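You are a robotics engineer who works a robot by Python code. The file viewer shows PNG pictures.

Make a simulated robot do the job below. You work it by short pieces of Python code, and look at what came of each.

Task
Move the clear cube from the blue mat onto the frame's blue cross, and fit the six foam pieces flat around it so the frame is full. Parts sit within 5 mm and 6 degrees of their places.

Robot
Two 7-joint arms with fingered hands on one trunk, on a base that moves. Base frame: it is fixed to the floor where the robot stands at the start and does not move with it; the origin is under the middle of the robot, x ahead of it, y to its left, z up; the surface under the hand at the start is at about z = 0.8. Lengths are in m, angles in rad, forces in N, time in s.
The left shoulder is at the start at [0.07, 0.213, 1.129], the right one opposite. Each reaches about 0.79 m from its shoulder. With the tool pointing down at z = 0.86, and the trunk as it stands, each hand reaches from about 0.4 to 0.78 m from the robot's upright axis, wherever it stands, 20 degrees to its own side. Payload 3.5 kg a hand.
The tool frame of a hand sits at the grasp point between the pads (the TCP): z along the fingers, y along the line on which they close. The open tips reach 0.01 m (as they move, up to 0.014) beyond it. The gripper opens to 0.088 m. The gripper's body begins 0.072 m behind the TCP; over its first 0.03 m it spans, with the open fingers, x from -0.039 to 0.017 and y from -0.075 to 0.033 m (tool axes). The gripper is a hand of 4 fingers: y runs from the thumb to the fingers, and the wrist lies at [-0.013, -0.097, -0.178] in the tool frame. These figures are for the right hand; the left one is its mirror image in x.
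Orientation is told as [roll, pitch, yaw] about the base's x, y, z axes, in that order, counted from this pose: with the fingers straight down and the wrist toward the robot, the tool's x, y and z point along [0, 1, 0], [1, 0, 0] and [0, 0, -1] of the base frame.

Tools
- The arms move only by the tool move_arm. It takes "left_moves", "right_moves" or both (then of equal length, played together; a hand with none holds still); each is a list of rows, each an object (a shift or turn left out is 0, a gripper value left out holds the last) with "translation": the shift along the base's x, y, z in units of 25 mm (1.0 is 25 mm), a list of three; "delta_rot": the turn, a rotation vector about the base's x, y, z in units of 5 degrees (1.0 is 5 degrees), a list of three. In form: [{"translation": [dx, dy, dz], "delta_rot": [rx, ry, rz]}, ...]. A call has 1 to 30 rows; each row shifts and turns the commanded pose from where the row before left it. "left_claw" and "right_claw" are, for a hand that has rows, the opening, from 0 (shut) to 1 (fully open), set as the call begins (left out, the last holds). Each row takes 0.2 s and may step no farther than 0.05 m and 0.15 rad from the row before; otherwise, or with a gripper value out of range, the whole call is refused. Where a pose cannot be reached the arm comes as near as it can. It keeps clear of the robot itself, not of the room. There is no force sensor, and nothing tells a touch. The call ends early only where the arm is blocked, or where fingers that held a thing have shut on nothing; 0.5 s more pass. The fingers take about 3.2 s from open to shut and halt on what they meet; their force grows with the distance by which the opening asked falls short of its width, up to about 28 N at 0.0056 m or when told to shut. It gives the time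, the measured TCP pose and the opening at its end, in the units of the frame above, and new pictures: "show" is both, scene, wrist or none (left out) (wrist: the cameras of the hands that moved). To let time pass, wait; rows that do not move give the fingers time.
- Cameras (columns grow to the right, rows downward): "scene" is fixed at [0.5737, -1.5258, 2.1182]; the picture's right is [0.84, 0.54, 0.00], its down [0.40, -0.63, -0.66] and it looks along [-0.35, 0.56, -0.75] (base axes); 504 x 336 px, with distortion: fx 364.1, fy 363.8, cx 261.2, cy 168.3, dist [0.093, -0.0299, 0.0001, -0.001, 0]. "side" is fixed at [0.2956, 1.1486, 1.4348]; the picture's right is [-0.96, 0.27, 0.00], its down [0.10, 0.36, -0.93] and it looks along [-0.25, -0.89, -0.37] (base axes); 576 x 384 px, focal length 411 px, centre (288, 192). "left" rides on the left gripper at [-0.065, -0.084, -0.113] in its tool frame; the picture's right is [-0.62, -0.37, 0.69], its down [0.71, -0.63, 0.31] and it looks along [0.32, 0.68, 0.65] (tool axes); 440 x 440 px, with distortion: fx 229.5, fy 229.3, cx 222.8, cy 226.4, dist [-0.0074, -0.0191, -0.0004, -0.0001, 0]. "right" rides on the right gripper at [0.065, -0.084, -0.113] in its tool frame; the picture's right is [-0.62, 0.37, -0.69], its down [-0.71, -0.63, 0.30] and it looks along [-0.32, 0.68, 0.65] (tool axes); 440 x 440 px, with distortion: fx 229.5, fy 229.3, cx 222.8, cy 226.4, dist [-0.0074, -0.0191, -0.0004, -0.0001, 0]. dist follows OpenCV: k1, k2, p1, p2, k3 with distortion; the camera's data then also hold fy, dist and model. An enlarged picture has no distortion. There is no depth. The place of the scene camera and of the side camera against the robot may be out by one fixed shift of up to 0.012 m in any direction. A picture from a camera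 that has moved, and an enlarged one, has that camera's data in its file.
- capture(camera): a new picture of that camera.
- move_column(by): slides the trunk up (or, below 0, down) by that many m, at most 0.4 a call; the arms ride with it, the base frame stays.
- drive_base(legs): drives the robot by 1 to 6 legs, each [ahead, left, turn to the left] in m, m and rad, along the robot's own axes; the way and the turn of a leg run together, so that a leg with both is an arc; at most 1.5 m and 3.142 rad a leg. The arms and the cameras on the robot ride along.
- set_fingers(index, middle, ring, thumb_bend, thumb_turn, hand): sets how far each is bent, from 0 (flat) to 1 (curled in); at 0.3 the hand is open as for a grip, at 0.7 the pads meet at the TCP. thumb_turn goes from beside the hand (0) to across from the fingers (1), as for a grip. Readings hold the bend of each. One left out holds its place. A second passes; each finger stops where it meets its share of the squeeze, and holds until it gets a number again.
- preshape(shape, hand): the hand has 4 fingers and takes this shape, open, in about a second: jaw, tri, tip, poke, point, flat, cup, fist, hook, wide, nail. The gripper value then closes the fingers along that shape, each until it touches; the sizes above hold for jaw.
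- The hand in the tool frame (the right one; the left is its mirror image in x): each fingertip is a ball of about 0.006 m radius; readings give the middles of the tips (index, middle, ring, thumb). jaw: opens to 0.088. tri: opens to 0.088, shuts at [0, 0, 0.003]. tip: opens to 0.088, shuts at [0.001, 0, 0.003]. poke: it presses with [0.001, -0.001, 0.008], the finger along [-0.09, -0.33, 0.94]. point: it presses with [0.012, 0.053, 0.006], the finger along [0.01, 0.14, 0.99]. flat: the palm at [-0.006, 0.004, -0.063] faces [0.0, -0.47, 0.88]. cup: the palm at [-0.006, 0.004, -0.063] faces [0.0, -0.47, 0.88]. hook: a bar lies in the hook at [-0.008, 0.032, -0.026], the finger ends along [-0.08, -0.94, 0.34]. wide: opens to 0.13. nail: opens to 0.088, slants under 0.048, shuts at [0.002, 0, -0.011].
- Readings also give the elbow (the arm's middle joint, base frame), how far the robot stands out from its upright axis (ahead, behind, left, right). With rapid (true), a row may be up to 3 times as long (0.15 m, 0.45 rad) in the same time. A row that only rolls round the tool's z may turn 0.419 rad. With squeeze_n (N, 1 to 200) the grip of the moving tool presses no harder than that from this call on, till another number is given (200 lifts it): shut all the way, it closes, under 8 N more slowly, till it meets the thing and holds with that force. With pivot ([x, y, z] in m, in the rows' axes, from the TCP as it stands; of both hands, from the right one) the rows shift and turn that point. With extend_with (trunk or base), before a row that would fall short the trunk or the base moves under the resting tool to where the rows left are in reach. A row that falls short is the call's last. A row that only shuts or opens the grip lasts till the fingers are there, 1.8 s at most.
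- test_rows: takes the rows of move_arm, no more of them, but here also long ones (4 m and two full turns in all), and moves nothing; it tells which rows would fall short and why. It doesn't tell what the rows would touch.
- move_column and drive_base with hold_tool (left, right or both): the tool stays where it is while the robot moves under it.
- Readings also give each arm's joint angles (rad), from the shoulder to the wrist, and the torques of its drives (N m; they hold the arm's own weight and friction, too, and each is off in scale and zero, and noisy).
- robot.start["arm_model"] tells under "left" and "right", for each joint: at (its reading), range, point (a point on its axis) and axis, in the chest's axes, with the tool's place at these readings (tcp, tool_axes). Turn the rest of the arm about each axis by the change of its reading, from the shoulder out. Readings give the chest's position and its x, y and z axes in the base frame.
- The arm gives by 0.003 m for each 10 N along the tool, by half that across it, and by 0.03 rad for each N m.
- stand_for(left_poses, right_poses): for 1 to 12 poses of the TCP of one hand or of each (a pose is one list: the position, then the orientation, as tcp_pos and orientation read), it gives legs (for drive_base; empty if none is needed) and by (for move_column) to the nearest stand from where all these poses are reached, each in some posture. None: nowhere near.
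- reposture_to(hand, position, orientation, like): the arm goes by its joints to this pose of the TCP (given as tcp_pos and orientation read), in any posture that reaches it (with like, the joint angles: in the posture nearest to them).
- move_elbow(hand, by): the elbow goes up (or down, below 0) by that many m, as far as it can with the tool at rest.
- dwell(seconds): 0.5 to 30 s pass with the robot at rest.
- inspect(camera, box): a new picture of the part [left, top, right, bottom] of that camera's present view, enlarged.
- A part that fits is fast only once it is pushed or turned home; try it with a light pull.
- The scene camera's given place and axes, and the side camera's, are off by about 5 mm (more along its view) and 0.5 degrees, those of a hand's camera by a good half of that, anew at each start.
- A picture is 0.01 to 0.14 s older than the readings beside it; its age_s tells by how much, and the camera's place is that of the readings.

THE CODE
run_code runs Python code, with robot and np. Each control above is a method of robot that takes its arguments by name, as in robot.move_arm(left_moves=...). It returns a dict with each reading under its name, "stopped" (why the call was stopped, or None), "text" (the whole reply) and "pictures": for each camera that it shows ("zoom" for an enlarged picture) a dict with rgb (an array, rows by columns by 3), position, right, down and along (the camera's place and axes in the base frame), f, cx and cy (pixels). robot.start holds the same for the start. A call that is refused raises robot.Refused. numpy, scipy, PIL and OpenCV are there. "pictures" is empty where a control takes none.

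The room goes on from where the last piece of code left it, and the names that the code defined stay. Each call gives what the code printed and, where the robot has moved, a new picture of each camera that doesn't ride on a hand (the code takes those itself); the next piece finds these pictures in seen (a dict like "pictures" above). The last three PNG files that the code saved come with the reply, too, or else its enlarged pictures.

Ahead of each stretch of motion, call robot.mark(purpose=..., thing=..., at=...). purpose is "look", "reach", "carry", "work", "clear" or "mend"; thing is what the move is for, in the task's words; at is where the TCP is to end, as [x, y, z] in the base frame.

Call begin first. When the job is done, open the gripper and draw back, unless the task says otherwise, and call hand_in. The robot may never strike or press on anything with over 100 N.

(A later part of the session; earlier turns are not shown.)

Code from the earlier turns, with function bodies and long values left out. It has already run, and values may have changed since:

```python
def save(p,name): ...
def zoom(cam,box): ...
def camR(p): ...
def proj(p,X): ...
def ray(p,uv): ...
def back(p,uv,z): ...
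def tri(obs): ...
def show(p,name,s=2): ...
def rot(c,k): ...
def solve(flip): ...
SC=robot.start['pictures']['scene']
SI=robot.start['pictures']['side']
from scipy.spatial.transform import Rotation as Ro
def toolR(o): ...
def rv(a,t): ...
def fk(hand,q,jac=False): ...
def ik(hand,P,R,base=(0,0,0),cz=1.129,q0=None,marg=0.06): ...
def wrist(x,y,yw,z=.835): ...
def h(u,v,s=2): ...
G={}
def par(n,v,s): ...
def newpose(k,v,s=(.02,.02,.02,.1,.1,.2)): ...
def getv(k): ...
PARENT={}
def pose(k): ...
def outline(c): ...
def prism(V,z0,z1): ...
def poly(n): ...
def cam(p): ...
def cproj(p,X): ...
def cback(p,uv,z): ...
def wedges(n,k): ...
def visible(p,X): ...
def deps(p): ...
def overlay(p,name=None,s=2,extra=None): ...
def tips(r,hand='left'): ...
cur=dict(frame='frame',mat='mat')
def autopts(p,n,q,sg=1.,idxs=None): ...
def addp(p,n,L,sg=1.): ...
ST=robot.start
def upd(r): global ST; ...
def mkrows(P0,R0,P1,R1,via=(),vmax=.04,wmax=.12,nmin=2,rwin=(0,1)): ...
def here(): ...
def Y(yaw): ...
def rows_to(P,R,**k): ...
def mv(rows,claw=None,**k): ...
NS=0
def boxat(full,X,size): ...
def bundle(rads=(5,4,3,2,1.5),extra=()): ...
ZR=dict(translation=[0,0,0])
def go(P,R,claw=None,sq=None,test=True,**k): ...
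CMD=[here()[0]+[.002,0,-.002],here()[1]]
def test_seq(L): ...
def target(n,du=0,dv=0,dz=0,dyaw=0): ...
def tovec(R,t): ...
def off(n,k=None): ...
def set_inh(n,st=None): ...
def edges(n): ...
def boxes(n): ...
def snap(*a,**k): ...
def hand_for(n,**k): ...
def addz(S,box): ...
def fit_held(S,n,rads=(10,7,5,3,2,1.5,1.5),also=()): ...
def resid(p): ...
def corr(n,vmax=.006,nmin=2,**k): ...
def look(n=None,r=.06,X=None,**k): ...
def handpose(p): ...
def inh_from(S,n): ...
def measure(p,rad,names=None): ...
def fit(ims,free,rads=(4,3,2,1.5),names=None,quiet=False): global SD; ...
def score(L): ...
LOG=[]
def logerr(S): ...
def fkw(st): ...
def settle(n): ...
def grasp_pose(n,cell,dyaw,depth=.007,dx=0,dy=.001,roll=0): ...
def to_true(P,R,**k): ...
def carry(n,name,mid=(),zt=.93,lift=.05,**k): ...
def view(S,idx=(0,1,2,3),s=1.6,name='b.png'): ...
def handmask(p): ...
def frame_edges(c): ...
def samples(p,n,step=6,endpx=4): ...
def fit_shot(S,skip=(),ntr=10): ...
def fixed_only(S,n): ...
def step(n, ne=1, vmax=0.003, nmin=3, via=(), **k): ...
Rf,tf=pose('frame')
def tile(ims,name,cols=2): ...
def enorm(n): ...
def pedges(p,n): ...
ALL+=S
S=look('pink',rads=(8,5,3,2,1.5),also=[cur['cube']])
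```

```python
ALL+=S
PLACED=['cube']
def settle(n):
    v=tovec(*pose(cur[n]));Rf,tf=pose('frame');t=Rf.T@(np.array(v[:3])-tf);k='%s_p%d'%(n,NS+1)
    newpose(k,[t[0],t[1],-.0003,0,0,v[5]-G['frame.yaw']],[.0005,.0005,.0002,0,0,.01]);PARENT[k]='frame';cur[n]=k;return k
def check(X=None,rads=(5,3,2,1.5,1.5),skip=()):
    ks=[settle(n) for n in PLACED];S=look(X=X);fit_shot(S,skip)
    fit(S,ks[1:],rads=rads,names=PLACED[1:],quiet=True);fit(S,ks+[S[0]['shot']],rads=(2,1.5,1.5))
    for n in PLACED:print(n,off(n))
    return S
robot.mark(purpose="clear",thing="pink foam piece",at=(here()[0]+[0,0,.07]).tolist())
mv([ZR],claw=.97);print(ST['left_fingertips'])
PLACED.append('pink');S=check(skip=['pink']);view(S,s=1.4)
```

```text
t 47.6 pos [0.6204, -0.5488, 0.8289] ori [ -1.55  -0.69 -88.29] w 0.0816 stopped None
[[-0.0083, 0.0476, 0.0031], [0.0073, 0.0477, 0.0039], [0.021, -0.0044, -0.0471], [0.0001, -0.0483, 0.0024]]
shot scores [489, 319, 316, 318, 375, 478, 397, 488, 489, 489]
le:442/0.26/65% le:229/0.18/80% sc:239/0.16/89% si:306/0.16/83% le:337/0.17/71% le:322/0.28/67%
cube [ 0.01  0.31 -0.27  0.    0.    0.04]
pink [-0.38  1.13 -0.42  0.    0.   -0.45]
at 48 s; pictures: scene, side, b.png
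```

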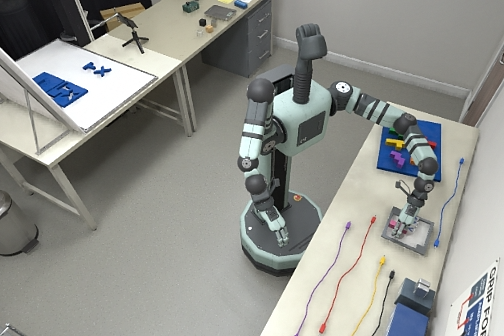

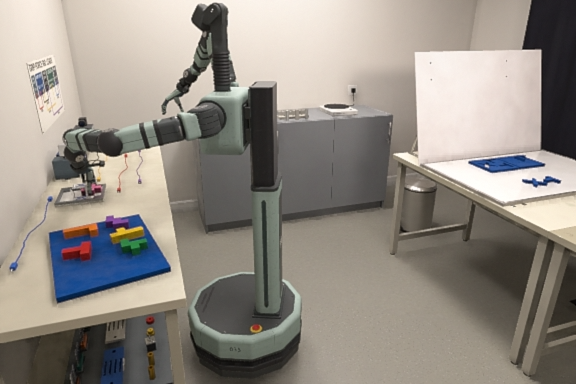

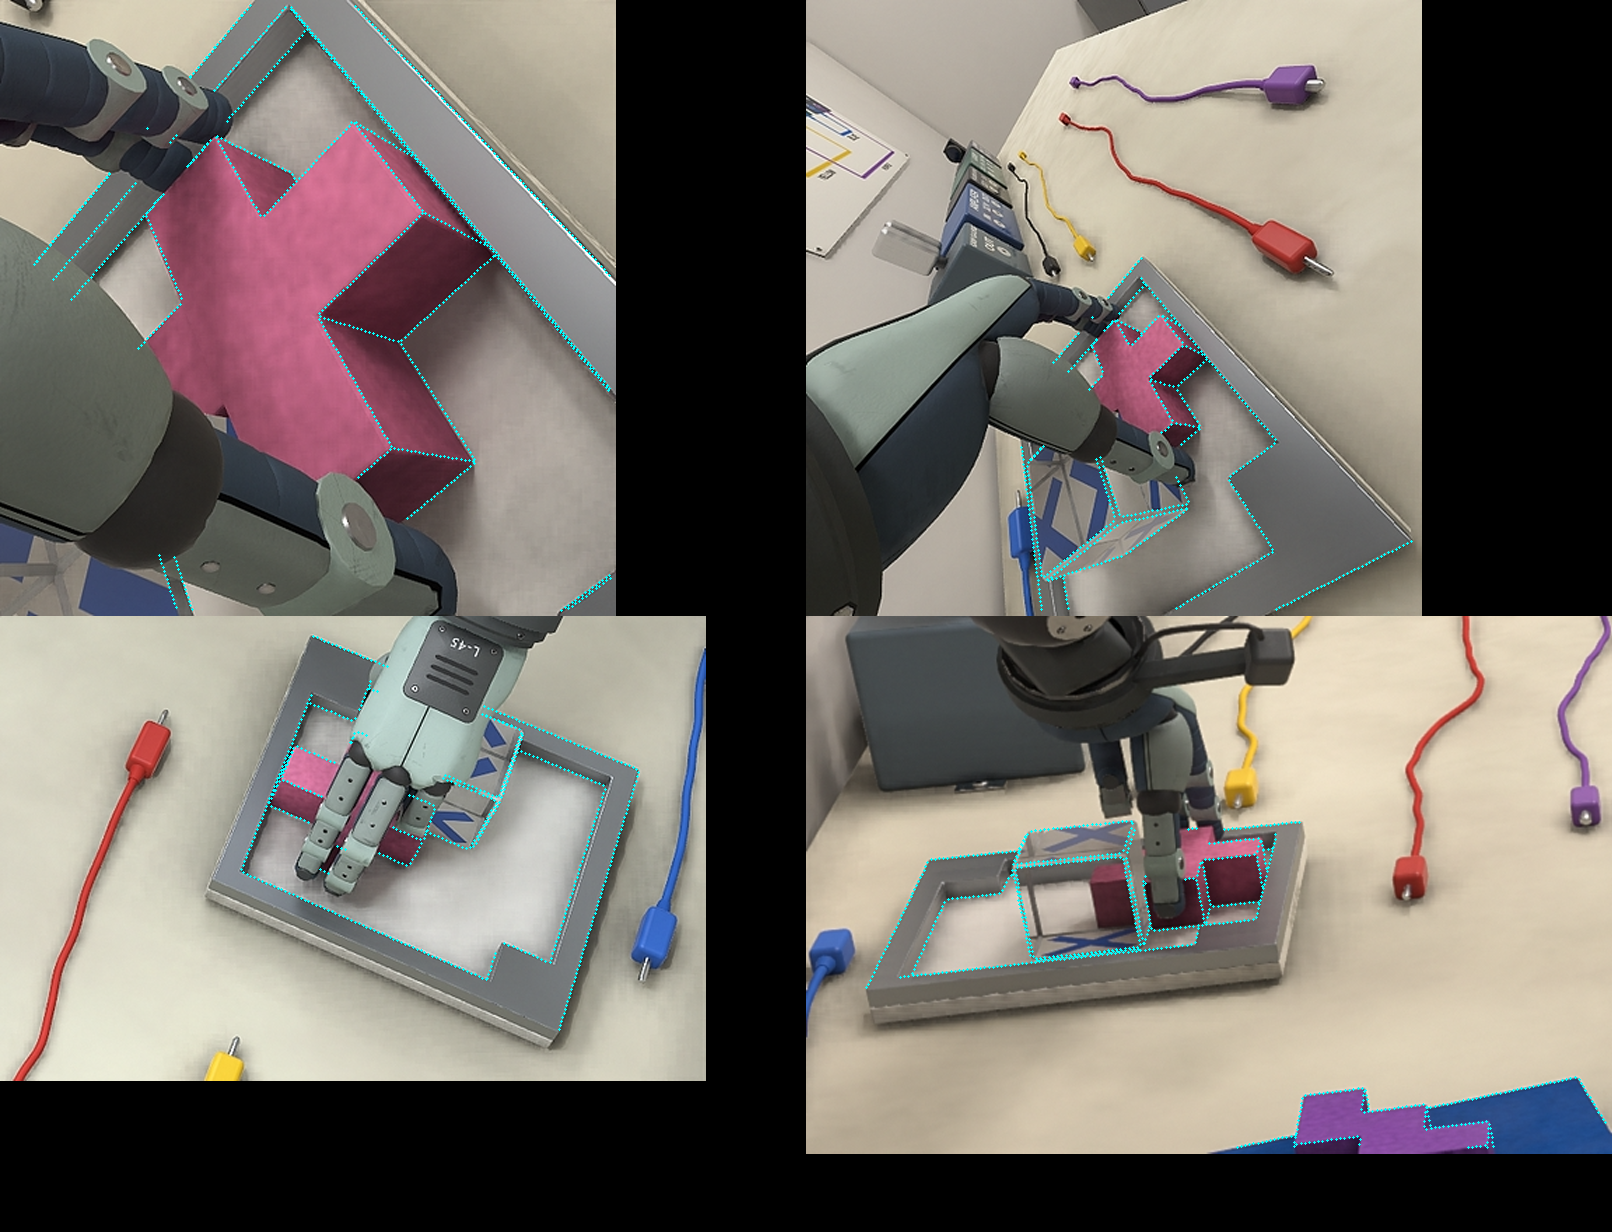

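```python
ALL+=S
Pg,Rg=grasp_pose('purple',(2,.5),-90,dx=.005)
print('wrist shift for roll -5:',Rg.T@(grasp_pose('purple',(2,.5),-90,dx=.005,roll=-5)[1]@[0,0,-.03]))
Pg,Rg=grasp_pose('purple',(2,.5),-90,dx=.004,roll=-5)
robot.mark(purpose="reach",thing="purple foam piece",at=Pg.tolist())
c0=CMD[0].copy()
go(Pg+[0,0,.025],Rg,via=[c0+[0,0,.025],c0+[-.004,0,.06],c0+[-.01,0,.10],Pg+[0,0,.09]],vmax=.04,rwin=(.25,.9))
upd(robot.preshape(shape='tip',hand='left'));print(ST['left_fingertips'])
S=look(X=Pg+[0,0,.01]);fit_shot(S,ntr=4);logerr(S)
def fixshots(X):
    o=[zoom('scene',boxat(SC,X,56)),zoom('side',boxat(SI,X,64))]
    for p in o:p['objs']=dict(cur);p['pts']=[]
    return o
def fixcheck():
    global NS
    NS+=1;ks=[settle(n) for n in PLACED];F=fixshots(pose('frame')[1]+[0,0,.015]);fit(F,ks,rads=(2,1.5,1.5))
    for n in PLACED:print(n,off(n))
    return F
F=fixcheck()
tile([overlay(p,s=1.5,extra=tips(ST)) for p in (S[0],F[0],S[2],S[3])],'b.png')
```

```text
wrist shift for roll -5: [ 0.0026 -0.     -0.0299]
t 50.9 pos [0.5199, -0.2017, 0.859] ori [ -5.21   0.11 -87.83] w 0.0858 stopped None
   err mm [-0.7  0.6 -2.5] deg [ 0.11  0.22 -0.01] q [1.4, 1.539, 1.648, 1.712, 1.161, -0.559, -2.454]
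t 51.8 pos [0.5196, -0.2017, 0.8592] ori [ -5.16  -0.06 -87.89] w 0.0878 stopped None
[[-0.0024, 0.0489, 0.0022], [0.007, -0.0027, -0.0366], [0.0211, -0.0065, -0.0461], [-0.0003, -0.0508, 0.001]]
shot scores [720, 720, 720, 720]
true-cmd [-1.15  0.89 -2.1   0.18  0.22 -0.09] chest [0.0414, -0.4401, 1.13]
sc:339/0.13/89% si:211/0.13/82%
cube [ 0.02  0.14 -0.28  0.    0.    0.12]
pink [-0.34  0.91 -0.33  0.    0.   -0.57]
at 52 s; pictures: scene, side, b.png
```

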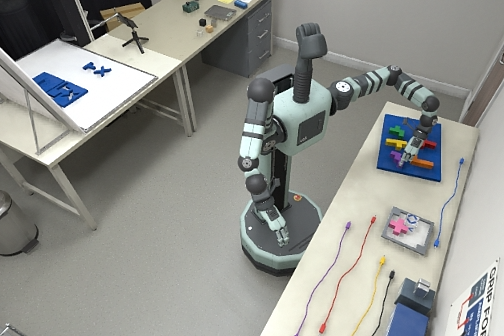

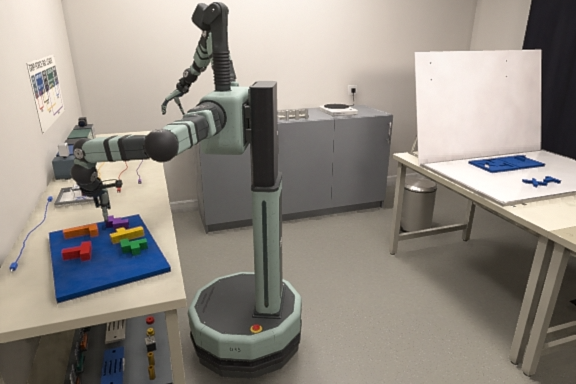

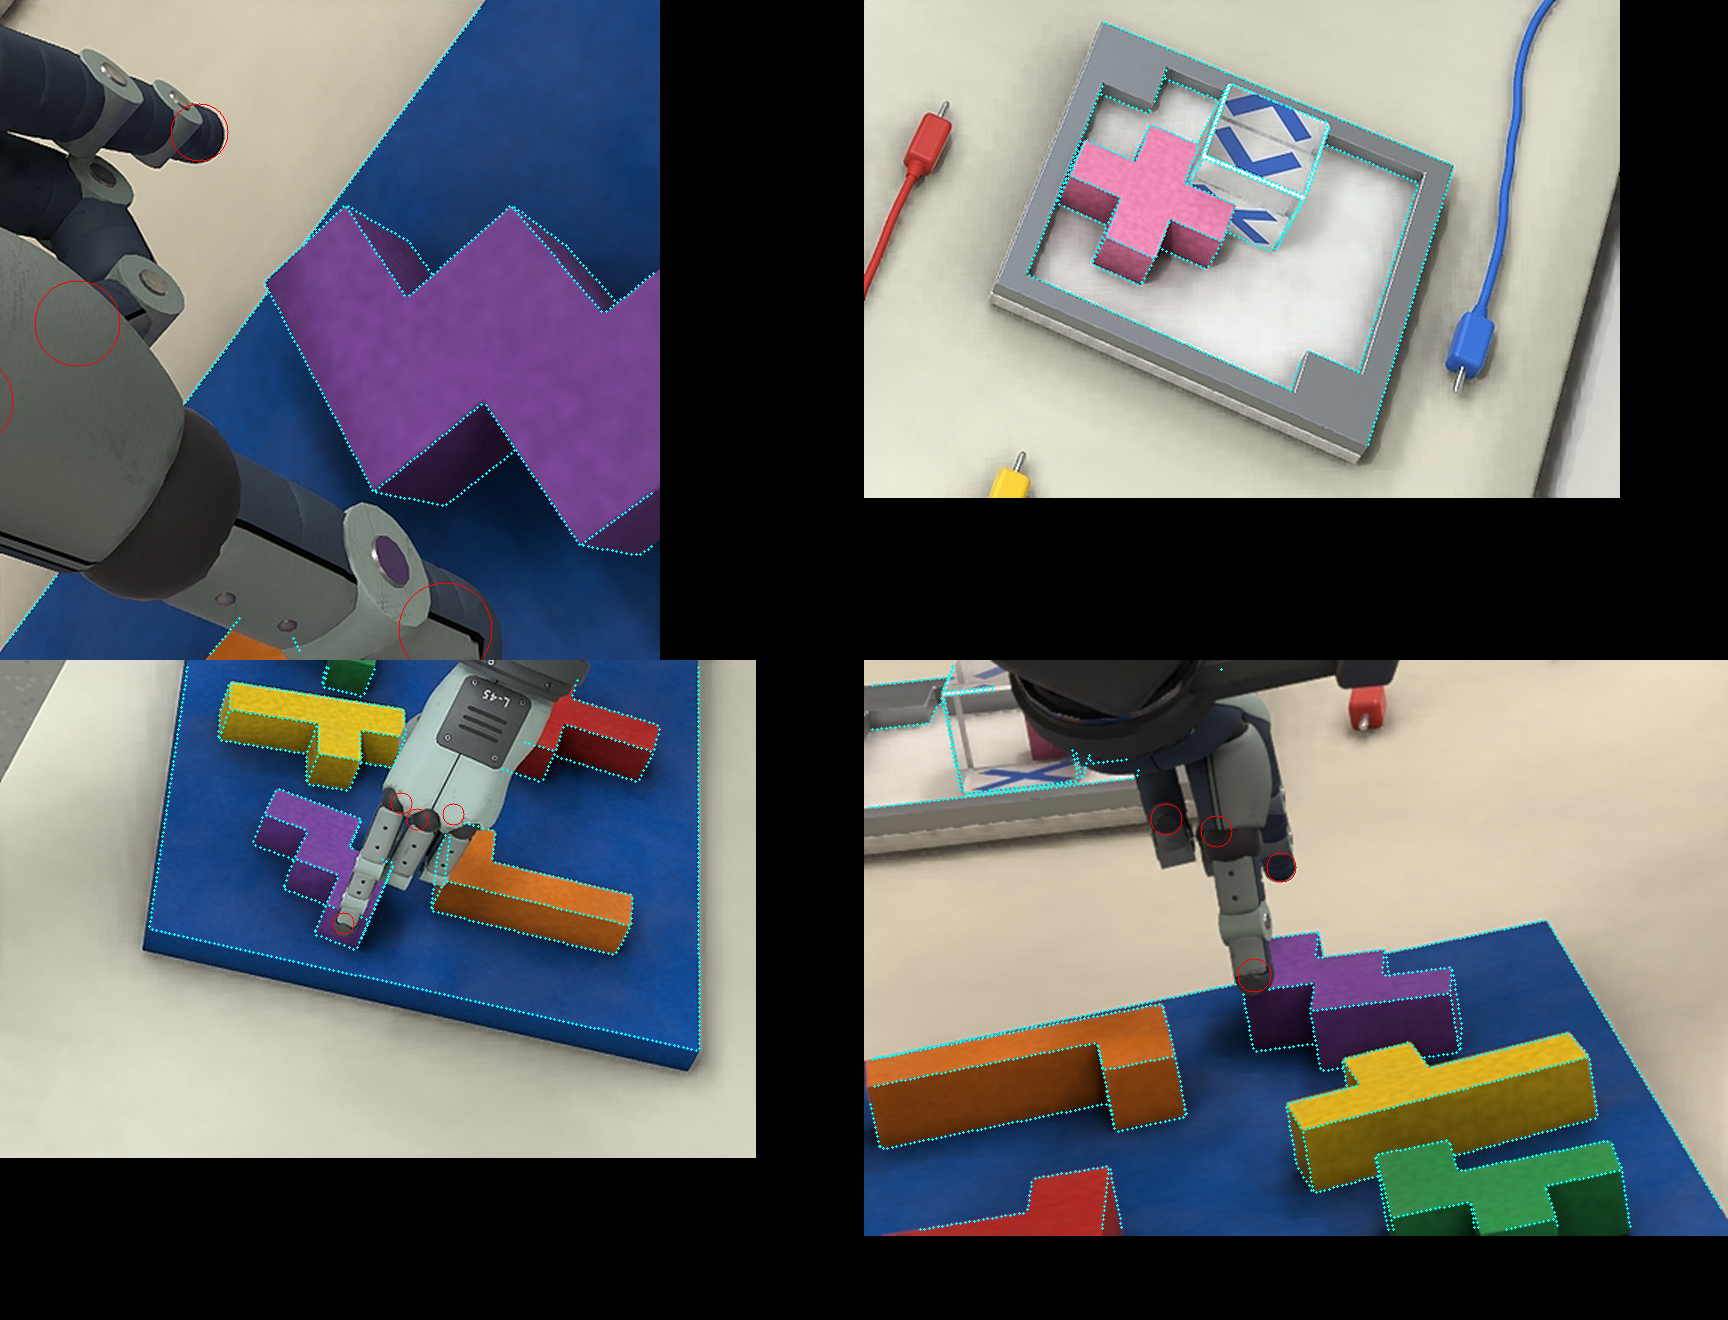

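```python
ALL+=F
def grab(n,Pg,Rg,sq=8,rows=1):
    to_true(Pg,Rg,vmax=.009)
    mv([ZR]*rows,claw=0,squeeze_n=sq);print(ST['left_fingertips'])
    set_inh(n);S=look(n,rads=(20,14,10,7,5,3,2,1.5));logerr(S)
    tile([overlay(p,s=1.4,extra=tips(ST)) for p in (S[0],S[1],S[2],S[3])],'b.png');return S
Sg=grab('purple',Pg,Rg,sq=9)
```

```text
t 53.4 pos [0.5217, -0.203, 0.8375] ori [ -4.98  -0.34 -87.38] w 0.0879 stopped None
   err mm [-0.1  0.2 -1.1] deg [-0.17  0.19  0.36] q [1.36, 1.529, 1.6, 1.693, 1.072, -0.552, -2.459]
t 55.9 pos [0.5218, -0.2031, 0.8376] ori [ -4.98  -0.34 -87.38] w 0.041 stopped None
[[0.0006, 0.0251, 0.003], [0.0064, -0.0034, -0.0454], [0.0212, -0.006, -0.0503], [0.0, -0.0298, 0.0026]]
shot scores [306, 307, 300, 306, 309, 290, 309, 299, 309, 301]
le:237/0.14/76% le:252/0.11/89% sc:332/0.29/73% si:600/0.21/83% le:220/0.09/93% le:327/0.15/83%
hand seen-read mm [-0.7  0.3 -0.4] [ 0.07  0.11 -0.05] in hand mm [-21.92 -19.64  22.71] tilt/yaw [ 5.04  0.05 90.09]
off(handcam) [-103.65  315.7     6.44   -0.17   -0.26  -89.77] off(all) [-103.75  315.74    6.58   -0.2    -0.13  -89.79]
true-cmd [-0.72  0.42 -1.4  -0.09  0.3   0.3 ] chest [0.0414, -0.4401, 1.1301]
at 56 s; pictures: scene, side, b.png
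```

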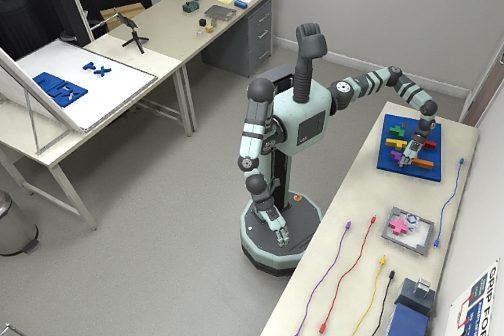

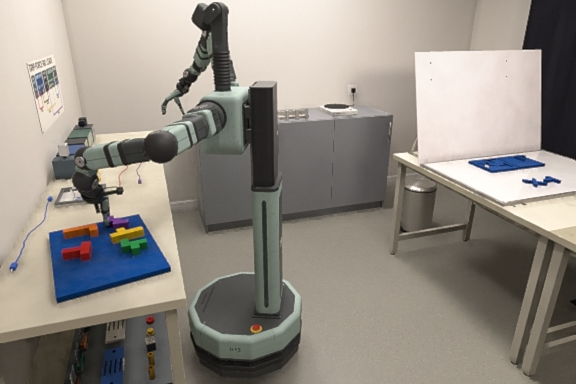

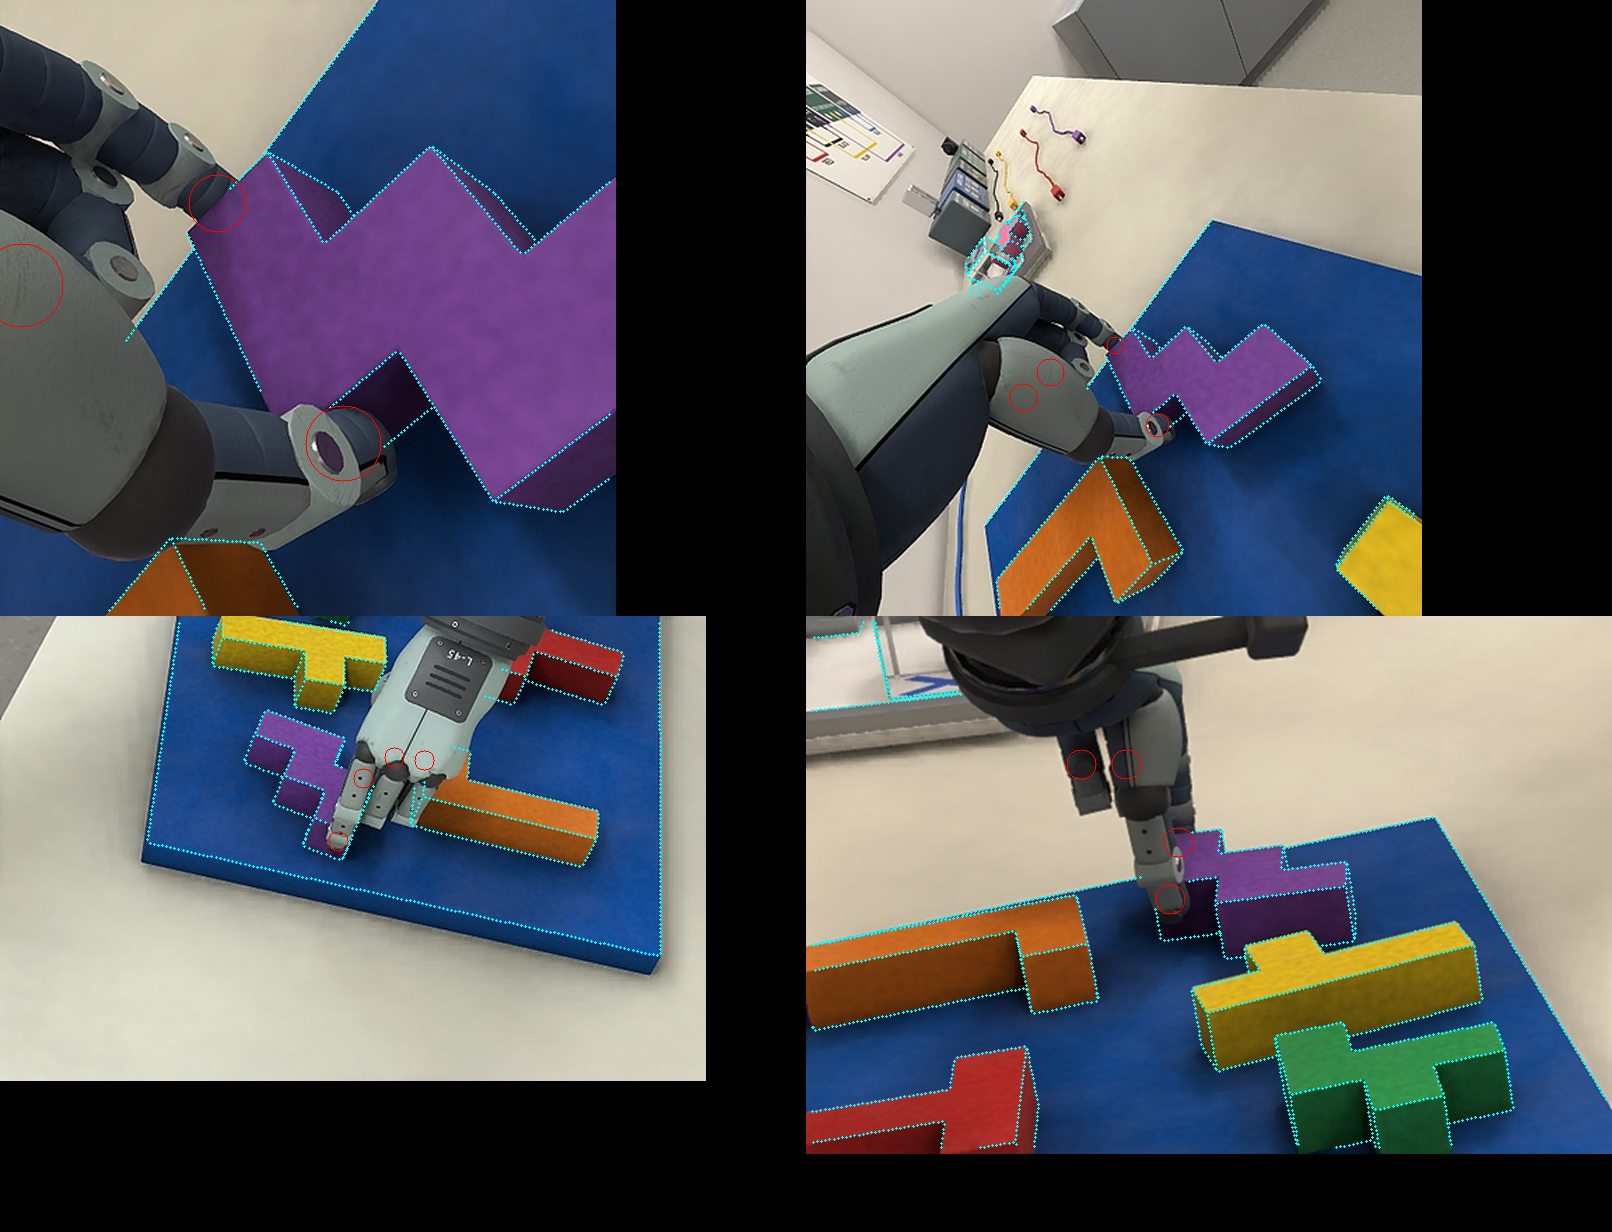

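```python
robot.mark(purpose="carry",thing="purple foam piece",at=hand_for('purple')[0].tolist())
P,R=hand_for('purple',du=-7,dv=8,dz=62)
go(P,R,via=[CMD[0]+[0,0,.03],CMD[0]+[0,0,.08],P+[-.01,.03,.025]],vmax=.035,wmax=.11,rwin=(.1,.95))
S=look('purple',rads=(20,14,10,7,5,3,2,1.5));logerr(S);print(fixed_only(S,'purple'));view(S,s=1.4)
```

```text
t 60.9 pos [0.6251, -0.4636, 0.8926] ori [-5.16  0.    2.29] w 0.0408 stopped None
   err mm [ 0.3 -0.5  0.1] deg [-0.12  0.05 -0.07] q [1.761, 0.63, 1.344, 1.784, 1.328, 0.52, -0.014]
shot scores [800, 800, 800, 800, 800, 800, 800, 800, 800, 800]
le:443/0.21/80% le:301/0.13/78% sc:335/0.16/83% si:300/0.19/83% le:820/0.16/83% le:353/0.19/81%
hand seen-read mm [ 0.1  0.1 -0.9] [0.07 0.1  0.01] in hand mm [-21.55 -19.75  22.83] tilt/yaw [ 6.11  0.04 90.39]
off(handcam) [-6.71  7.95 60.84  1.04  0.12  0.25] off(all) [-6.79  7.93 61.04  1.02  0.14  0.24]
true-cmd [ 0.42 -0.41 -0.88 -0.05  0.15 -0.05] chest [0.0419, -0.441, 1.128]
[-6.91  7.84 61.25]
at 61 s; pictures: scene, side, b.png
```

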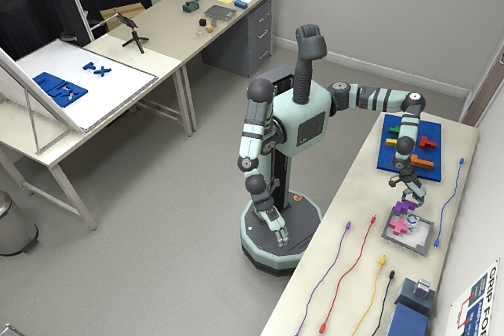

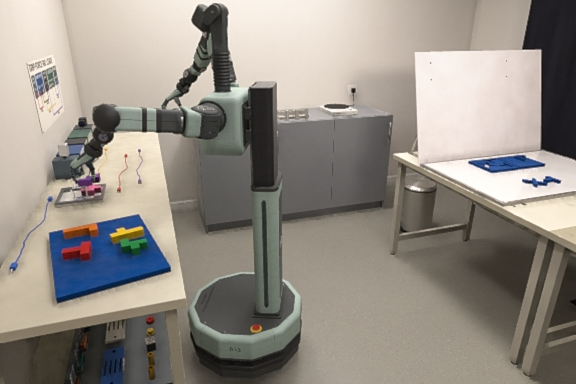

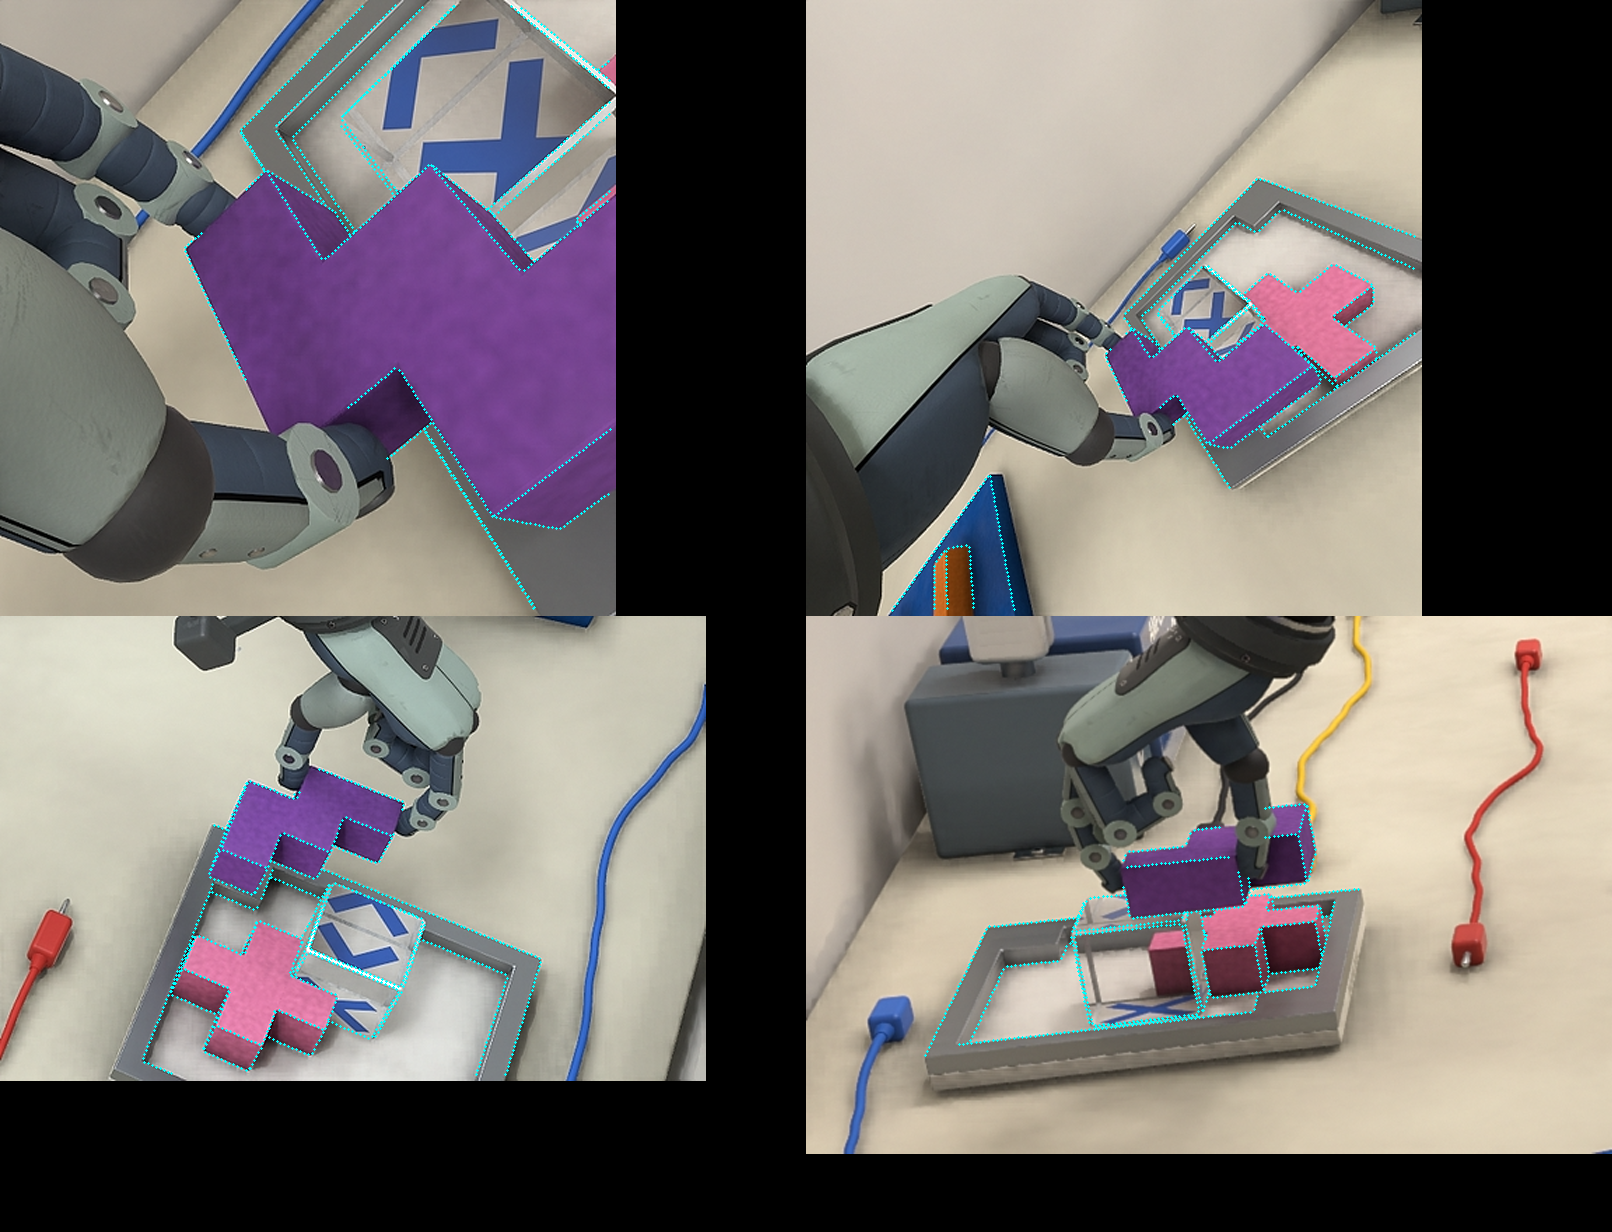

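```python
ALL+=S
def gaps(n):
    # free travel (mm) of the held piece's bottom outline toward -u,+u,-v,+v against each neighbour
    Rf,tf=pose('frame')
    def pl(m):
        R,t=pose(cur[m]);V=poly(m);V=((np.c_[V,np.zeros(len(V))]@R.T+t-tf)@Rf)[:,:2]*1e3
        return V[::-1] if m=='frame' else V
    A=pl(n);out={}
    for m in ['frame']+[x for x in PLACED if x!=n]:
        B=pl(m);g={}
        for a0,a1 in zip(A,np.roll(A,-1,0)):
            d=a1-a0;al=int(abs(d[1])>abs(d[0]));ax=1-al;sg=np.sign([d[1],-d[0]][ax])
            for b0,b1 in zip(B,np.roll(B,-1,0)):
                e=b1-b0
                if d@e>-.9*np.linalg.norm(d)*np.linalg.norm(e):continue
                lo,hi=max(min(a0[al],a1[al]),min(b0[al],b1[al])),min(max(a0[al],a1[al]),max(b0[al],b1[al]))
                if hi-lo<5:continue
                gg=min(sg*((b0[ax]+(s-b0[al])*e[ax]/e[al])-(a0[ax]+(s-a0[al])*d[ax]/d[al])) for s in(lo,hi))
                if abs(gg)<12:key=('+' if sg>0 else '-')+'uv'[ax];g[key]=round(float(min(g.get(key,99),gg)),2)
        if g:out[m]=g
    R,t=pose(cur[n]);V=poly(n);z=((np.c_[V,np.zeros(len(V))]@R.T+t-tf))[:,2]*1e3
    print('gaps',out,'bottom z %.1f..%.1f'%(z.min(),z.max()));return out
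def relook(n,rads=(10,7,5,3,2,1.5)):
    ks=[settle(m) for m in PLACED];S=look(n,rads=rads,also=ks);logerr(S);print('fixed cams',fixed_only(S,n),{m:off(m)[[0,1,5]].tolist() for m in PLACED});gaps(n);return S
def step(n,ne=1,vmax=.003,nmin=3,via=(),**k):
    P,R=hand_for(n,**k);e=np.mean([l[2] for l in LOG[-ne:]],0);Pc=P-e[:3]/1e3;print('step mm',((Pc-CMD[0])*1e3).round(2))
    go(Pc,Ro.from_rotvec(-np.radians(e[3:])).as_matrix()@R,vmax=vmax,nmin=nmin,test=False,via=[hand_for(n,**v)[0]-e[:3]/1e3 for v in via],rwin=(0,.6))
    return relook(n)
S=step('purple',du=-.2,dv=.45,dz=11.5,vmax=.006,via=[dict(du=-4,dv=5,dz=32),dict(du=-3,dv=4,dz=20),dict(du=-.2,dv=.45,dz=17)])
view(S,(5,2),1.8)
```

```text
step mm [  6.94  -6.9  -49.91]
t 63.6 pos [0.6315, -0.4707, 0.8417] ori [-5.73 -0.29  2.18] w 0.0407 stopped None
   err mm [-0.2 -0.7 -0.9] deg [ 0.33 -0.08  0.06] q [1.696, 0.592, 1.22, 1.719, 1.143, 0.586, -0.054]
shot scores [731, 730, 730, 731, 728, 721, 728, 727, 731, 730]
le:412/0.11/86% le:302/0.15/76% sc:328/0.12/86% si:313/0.17/77% le:807/0.13/77% le:337/0.14/69%
hand seen-read mm [-0.1  0.1 -0.4] [-0.06  0.05  0.04] in hand mm [-20.9  -19.86  23.32] tilt/yaw [ 6.42 -0.48 89.59]
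off(handcam) [-2.05  0.78 10.82  0.99  0.81 -0.28] off(all) [-0.94  0.91 10.31  0.64 -0.71 -0.62]
true-cmd [-0.34 -0.65 -1.32  0.28 -0.02  0.1 ] chest [0.0426, -0.4425, 1.1284]
fixed cams [-1.07  0.72 10.45] {'cube': [0.2, 0.21, 0.05], 'pink': [-0.09, 0.89, -0.92]}
gaps {'frame': {'+v': -0.13, '-u': -0.11}, 'cube': {'+u': 1.93, '-v': 1.13}, 'pink': {'+u': 2.43, '-v': 0.72}} bottom z 9.5..11.2
at 64 s; pictures: scene, side, b.png
```

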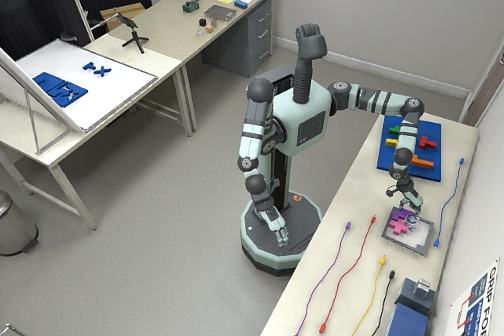

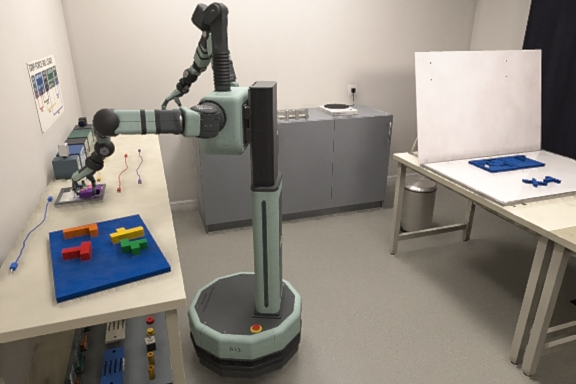

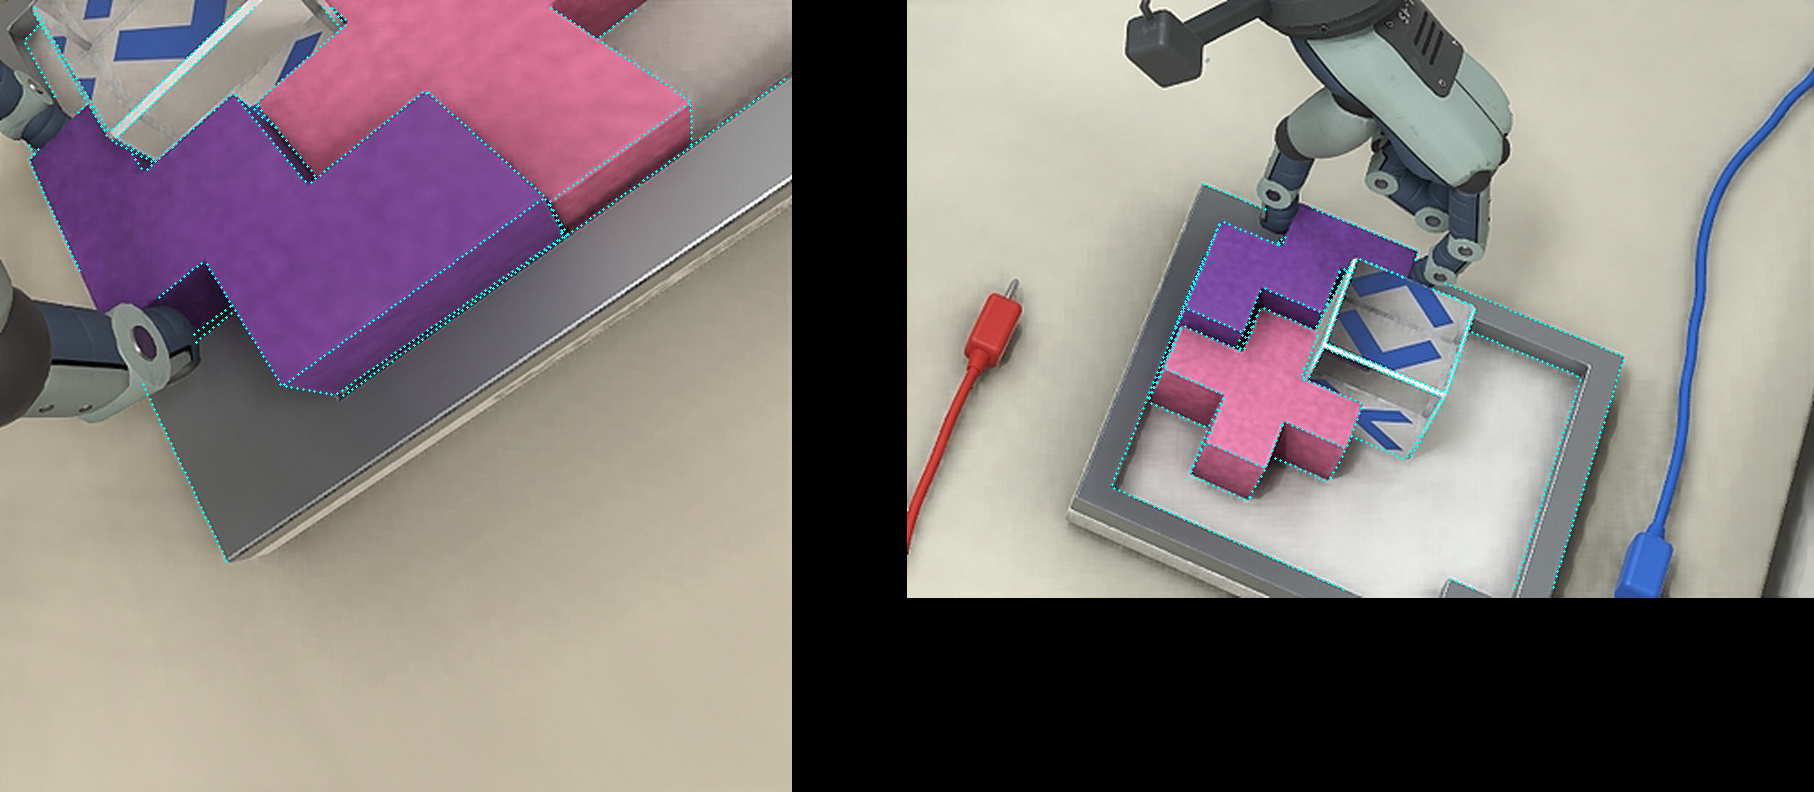

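```python
S=step('purple',du=-.1,dv=.2,dz=10.3)
view(S,(5,2),1.5)
```

```text
step mm [ 0.86 -0.22 -0.52]
t 64.3 pos [0.6315, -0.4705, 0.8408] ori [-6.59  0.34  2.81] w 0.0407 stopped None
   err mm [-1.1 -0.3 -1.3] deg [ 0.12 -0.17  0.08] q [1.693, 0.602, 1.223, 1.714, 1.131, 0.574, -0.058]
shot scores [825, 825, 480, 825, 816, 824, 825, 824, 825, 825]
le:415/0.11/83% le:303/0.15/76% sc:332/0.12/85% si:326/0.17/76% le:803/0.11/80% le:341/0.13/70%
hand seen-read mm [1.1 0.5 0.2] [-0.04  0.1  -0.05] in hand mm [-20.89 -19.88  23.32] tilt/yaw [ 6.41 -0.47 89.58]
off(handcam) [ 0.24  1.02 10.55 -0.19 -0.02 -0.06] off(all) [ 0.21  0.99 10.57 -0.21 -0.03 -0.09]
true-cmd [-0.03  0.19 -1.12  0.09 -0.07  0.03] chest [0.0427, -0.4425, 1.1284]
fixed cams [ 0.08  0.82 10.67] {'cube': [0.23, 0.21, 0.02], 'pink': [-0.14, 0.94, -0.81]}
gaps {'frame': {'+v': 0.07, '-u': 1.33}, 'cube': {'+u': 0.88, '-v': 1.6}, 'pink': {'+u': 0.84, '-v': 0.54}} bottom z 10.5..10.7
at 64 s; pictures: scene, side, b.png
```

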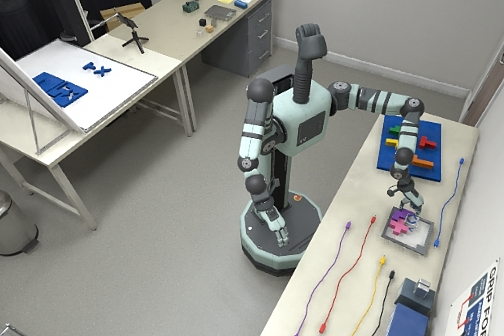

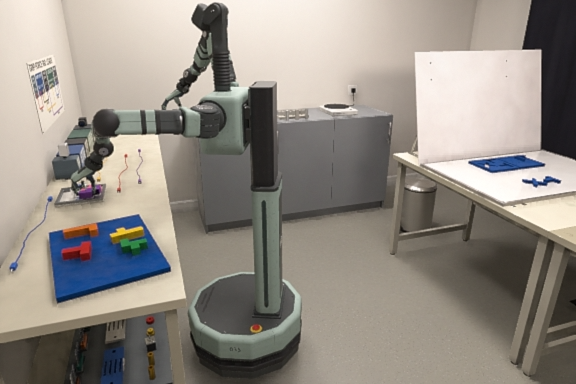

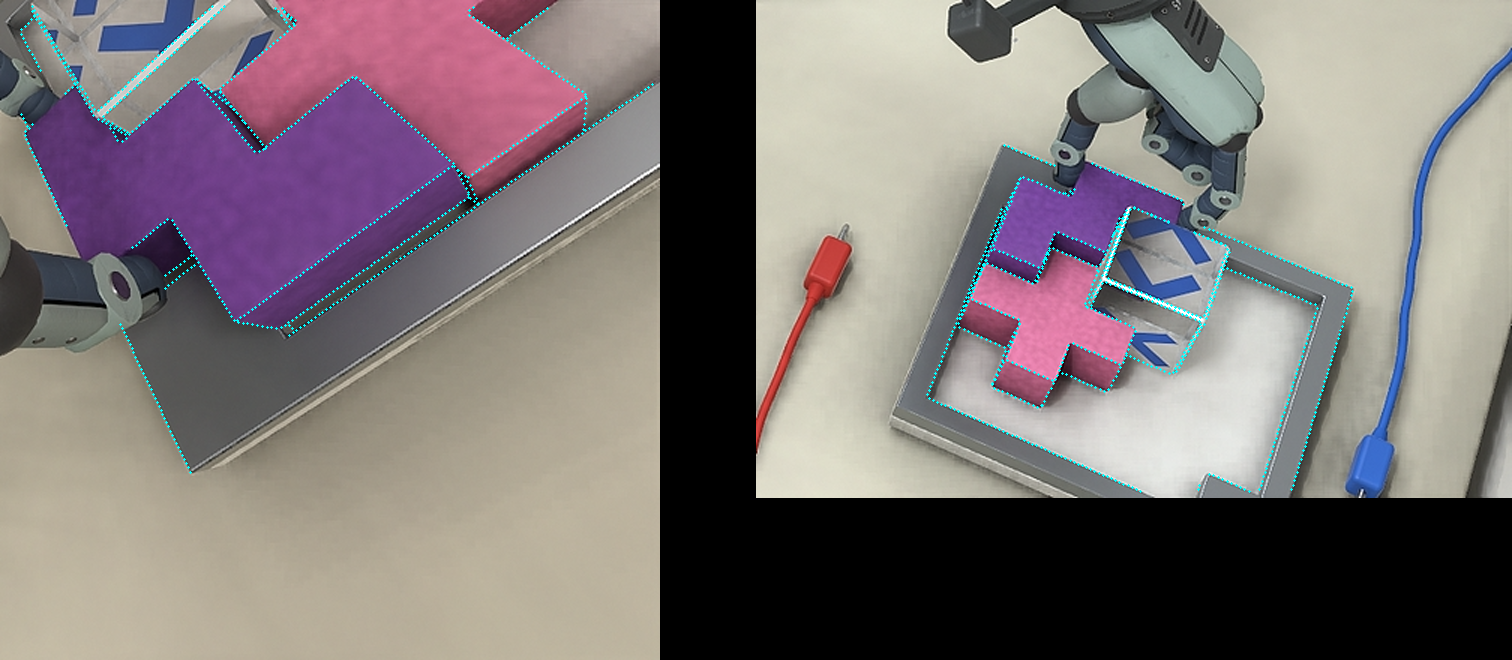

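```python
S=step('purple',ne=3,du=0.05,dv=-.15,dz=10.0)
show(S[2],'a.png',1)
```

```text
step mm [-0.18 -0.71 -0.5 ]
t 65.0 pos [0.6308, -0.4696, 0.8418] ori [-6.59  0.34  2.69] w 0.041 stopped None
   err mm [-1.6  1.3  0.2] deg [-0.07 -0.11 -0.13] q [1.695, 0.599, 1.223, 1.712, 1.131, 0.574, -0.056]
shot scores [673, 346, 322, 519, 673, 739, 702, 740, 741, 741]
le:400/0.13/83% le:308/0.15/76% sc:317/0.13/86% si:307/0.17/79% le:815/0.10/80% le:338/0.11/74%
hand seen-read mm [ 1.6 -1.4 -0.7] [-0.08  0.09  0.03] in hand mm [-21.69 -19.41  23.4 ] tilt/yaw [ 6.2  -0.63 90.52]
off(handcam) [ 0.4  -0.87 10.79 -0.44 -0.15  0.85] off(all) [ 0.4  -0.84 10.72 -0.46 -0.19  0.83]
true-cmd [-0.07 -0.14 -0.49 -0.14 -0.02 -0.1 ] chest [0.0426, -0.4424, 1.1284]
fixed cams [ 0.31 -1.07 10.81] {'cube': [0.23, 0.26, 0.03], 'pink': [0.14, 0.25, 0.52]}
gaps {'frame': {'+v': 1.52, '-u': 1.07}, 'cube': {'+u': 0.47, '-v': 0.04}, 'pink': {'+u': 0.0, '-v': -0.27}} bottom z 10.5..11.0
at 65 s; pictures: scene, side, a.png
```

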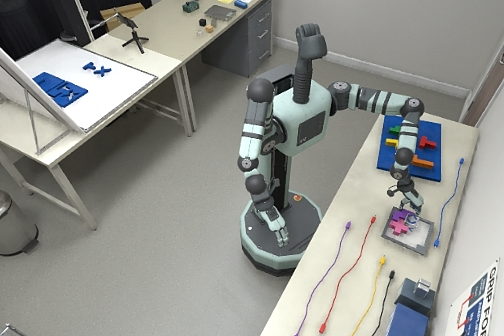

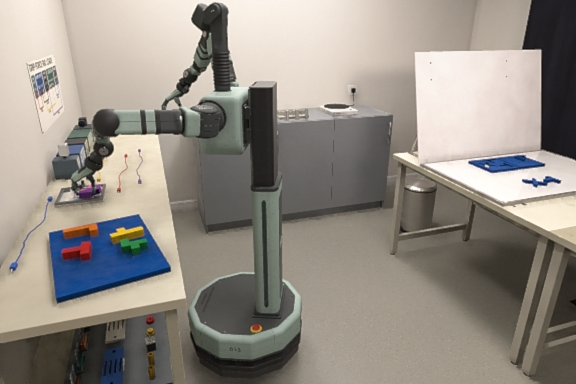

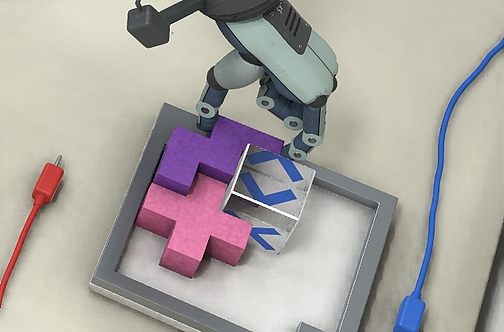

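```python
S=step('purple',ne=3,du=0.15,dv=-.1,dz=0.2,dyaw=.3,via=[dict(du=.25,dv=-.5,dz=7,dyaw=.3)])
view(S,(5,2),1.5)
```

```text
step mm [ 0.1   0.46 -9.9 ]
t 66.4 pos [0.6317, -0.4712, 0.8323] ori [-6.02  0.57  2.29] w 0.041 stopped None
   err mm [-0.8 -0.8  0.6] deg [ 0.26 -0.09  0.1 ] q [1.679, 0.592, 1.21, 1.696, 1.107, 0.576, -0.079]
shot scores [728, 724, 442, 556, 713, 585, 728, 547, 728, 728]
le:381/0.13/86% le:312/0.14/80% sc:332/0.16/80% si:328/0.15/78% le:756/0.13/79% le:323/0.23/69%
hand seen-read mm [ 1.   0.6 -0.6] [-0.11  0.15 -0.05] in hand mm [-22.4  -20.66  22.07] tilt/yaw [ 6.29  0.85 90.87]
off(handcam) [-0.73 -0.53  2.63  0.12  1.58  0.51] off(all) [-0.78 -0.67  2.61  0.19  1.57  0.62]
true-cmd [ 0.17 -0.22  0.03  0.15  0.07  0.06] chest [0.0426, -0.4424, 1.1284]
fixed cams [-0.59 -0.4   1.62] {'cube': [0.2, 0.16, 0.01], 'pink': [0.41, 0.01, 0.65]}
gaps {'frame': {'+v': 1.5, '-u': -0.0}, 'cube': {'+u': 1.69, '-v': 0.24}, 'pink': {'+u': 1.56, '-v': 0.33}} bottom z 1.5..3.5
at 66 s; pictures: scene, side, b.png
```

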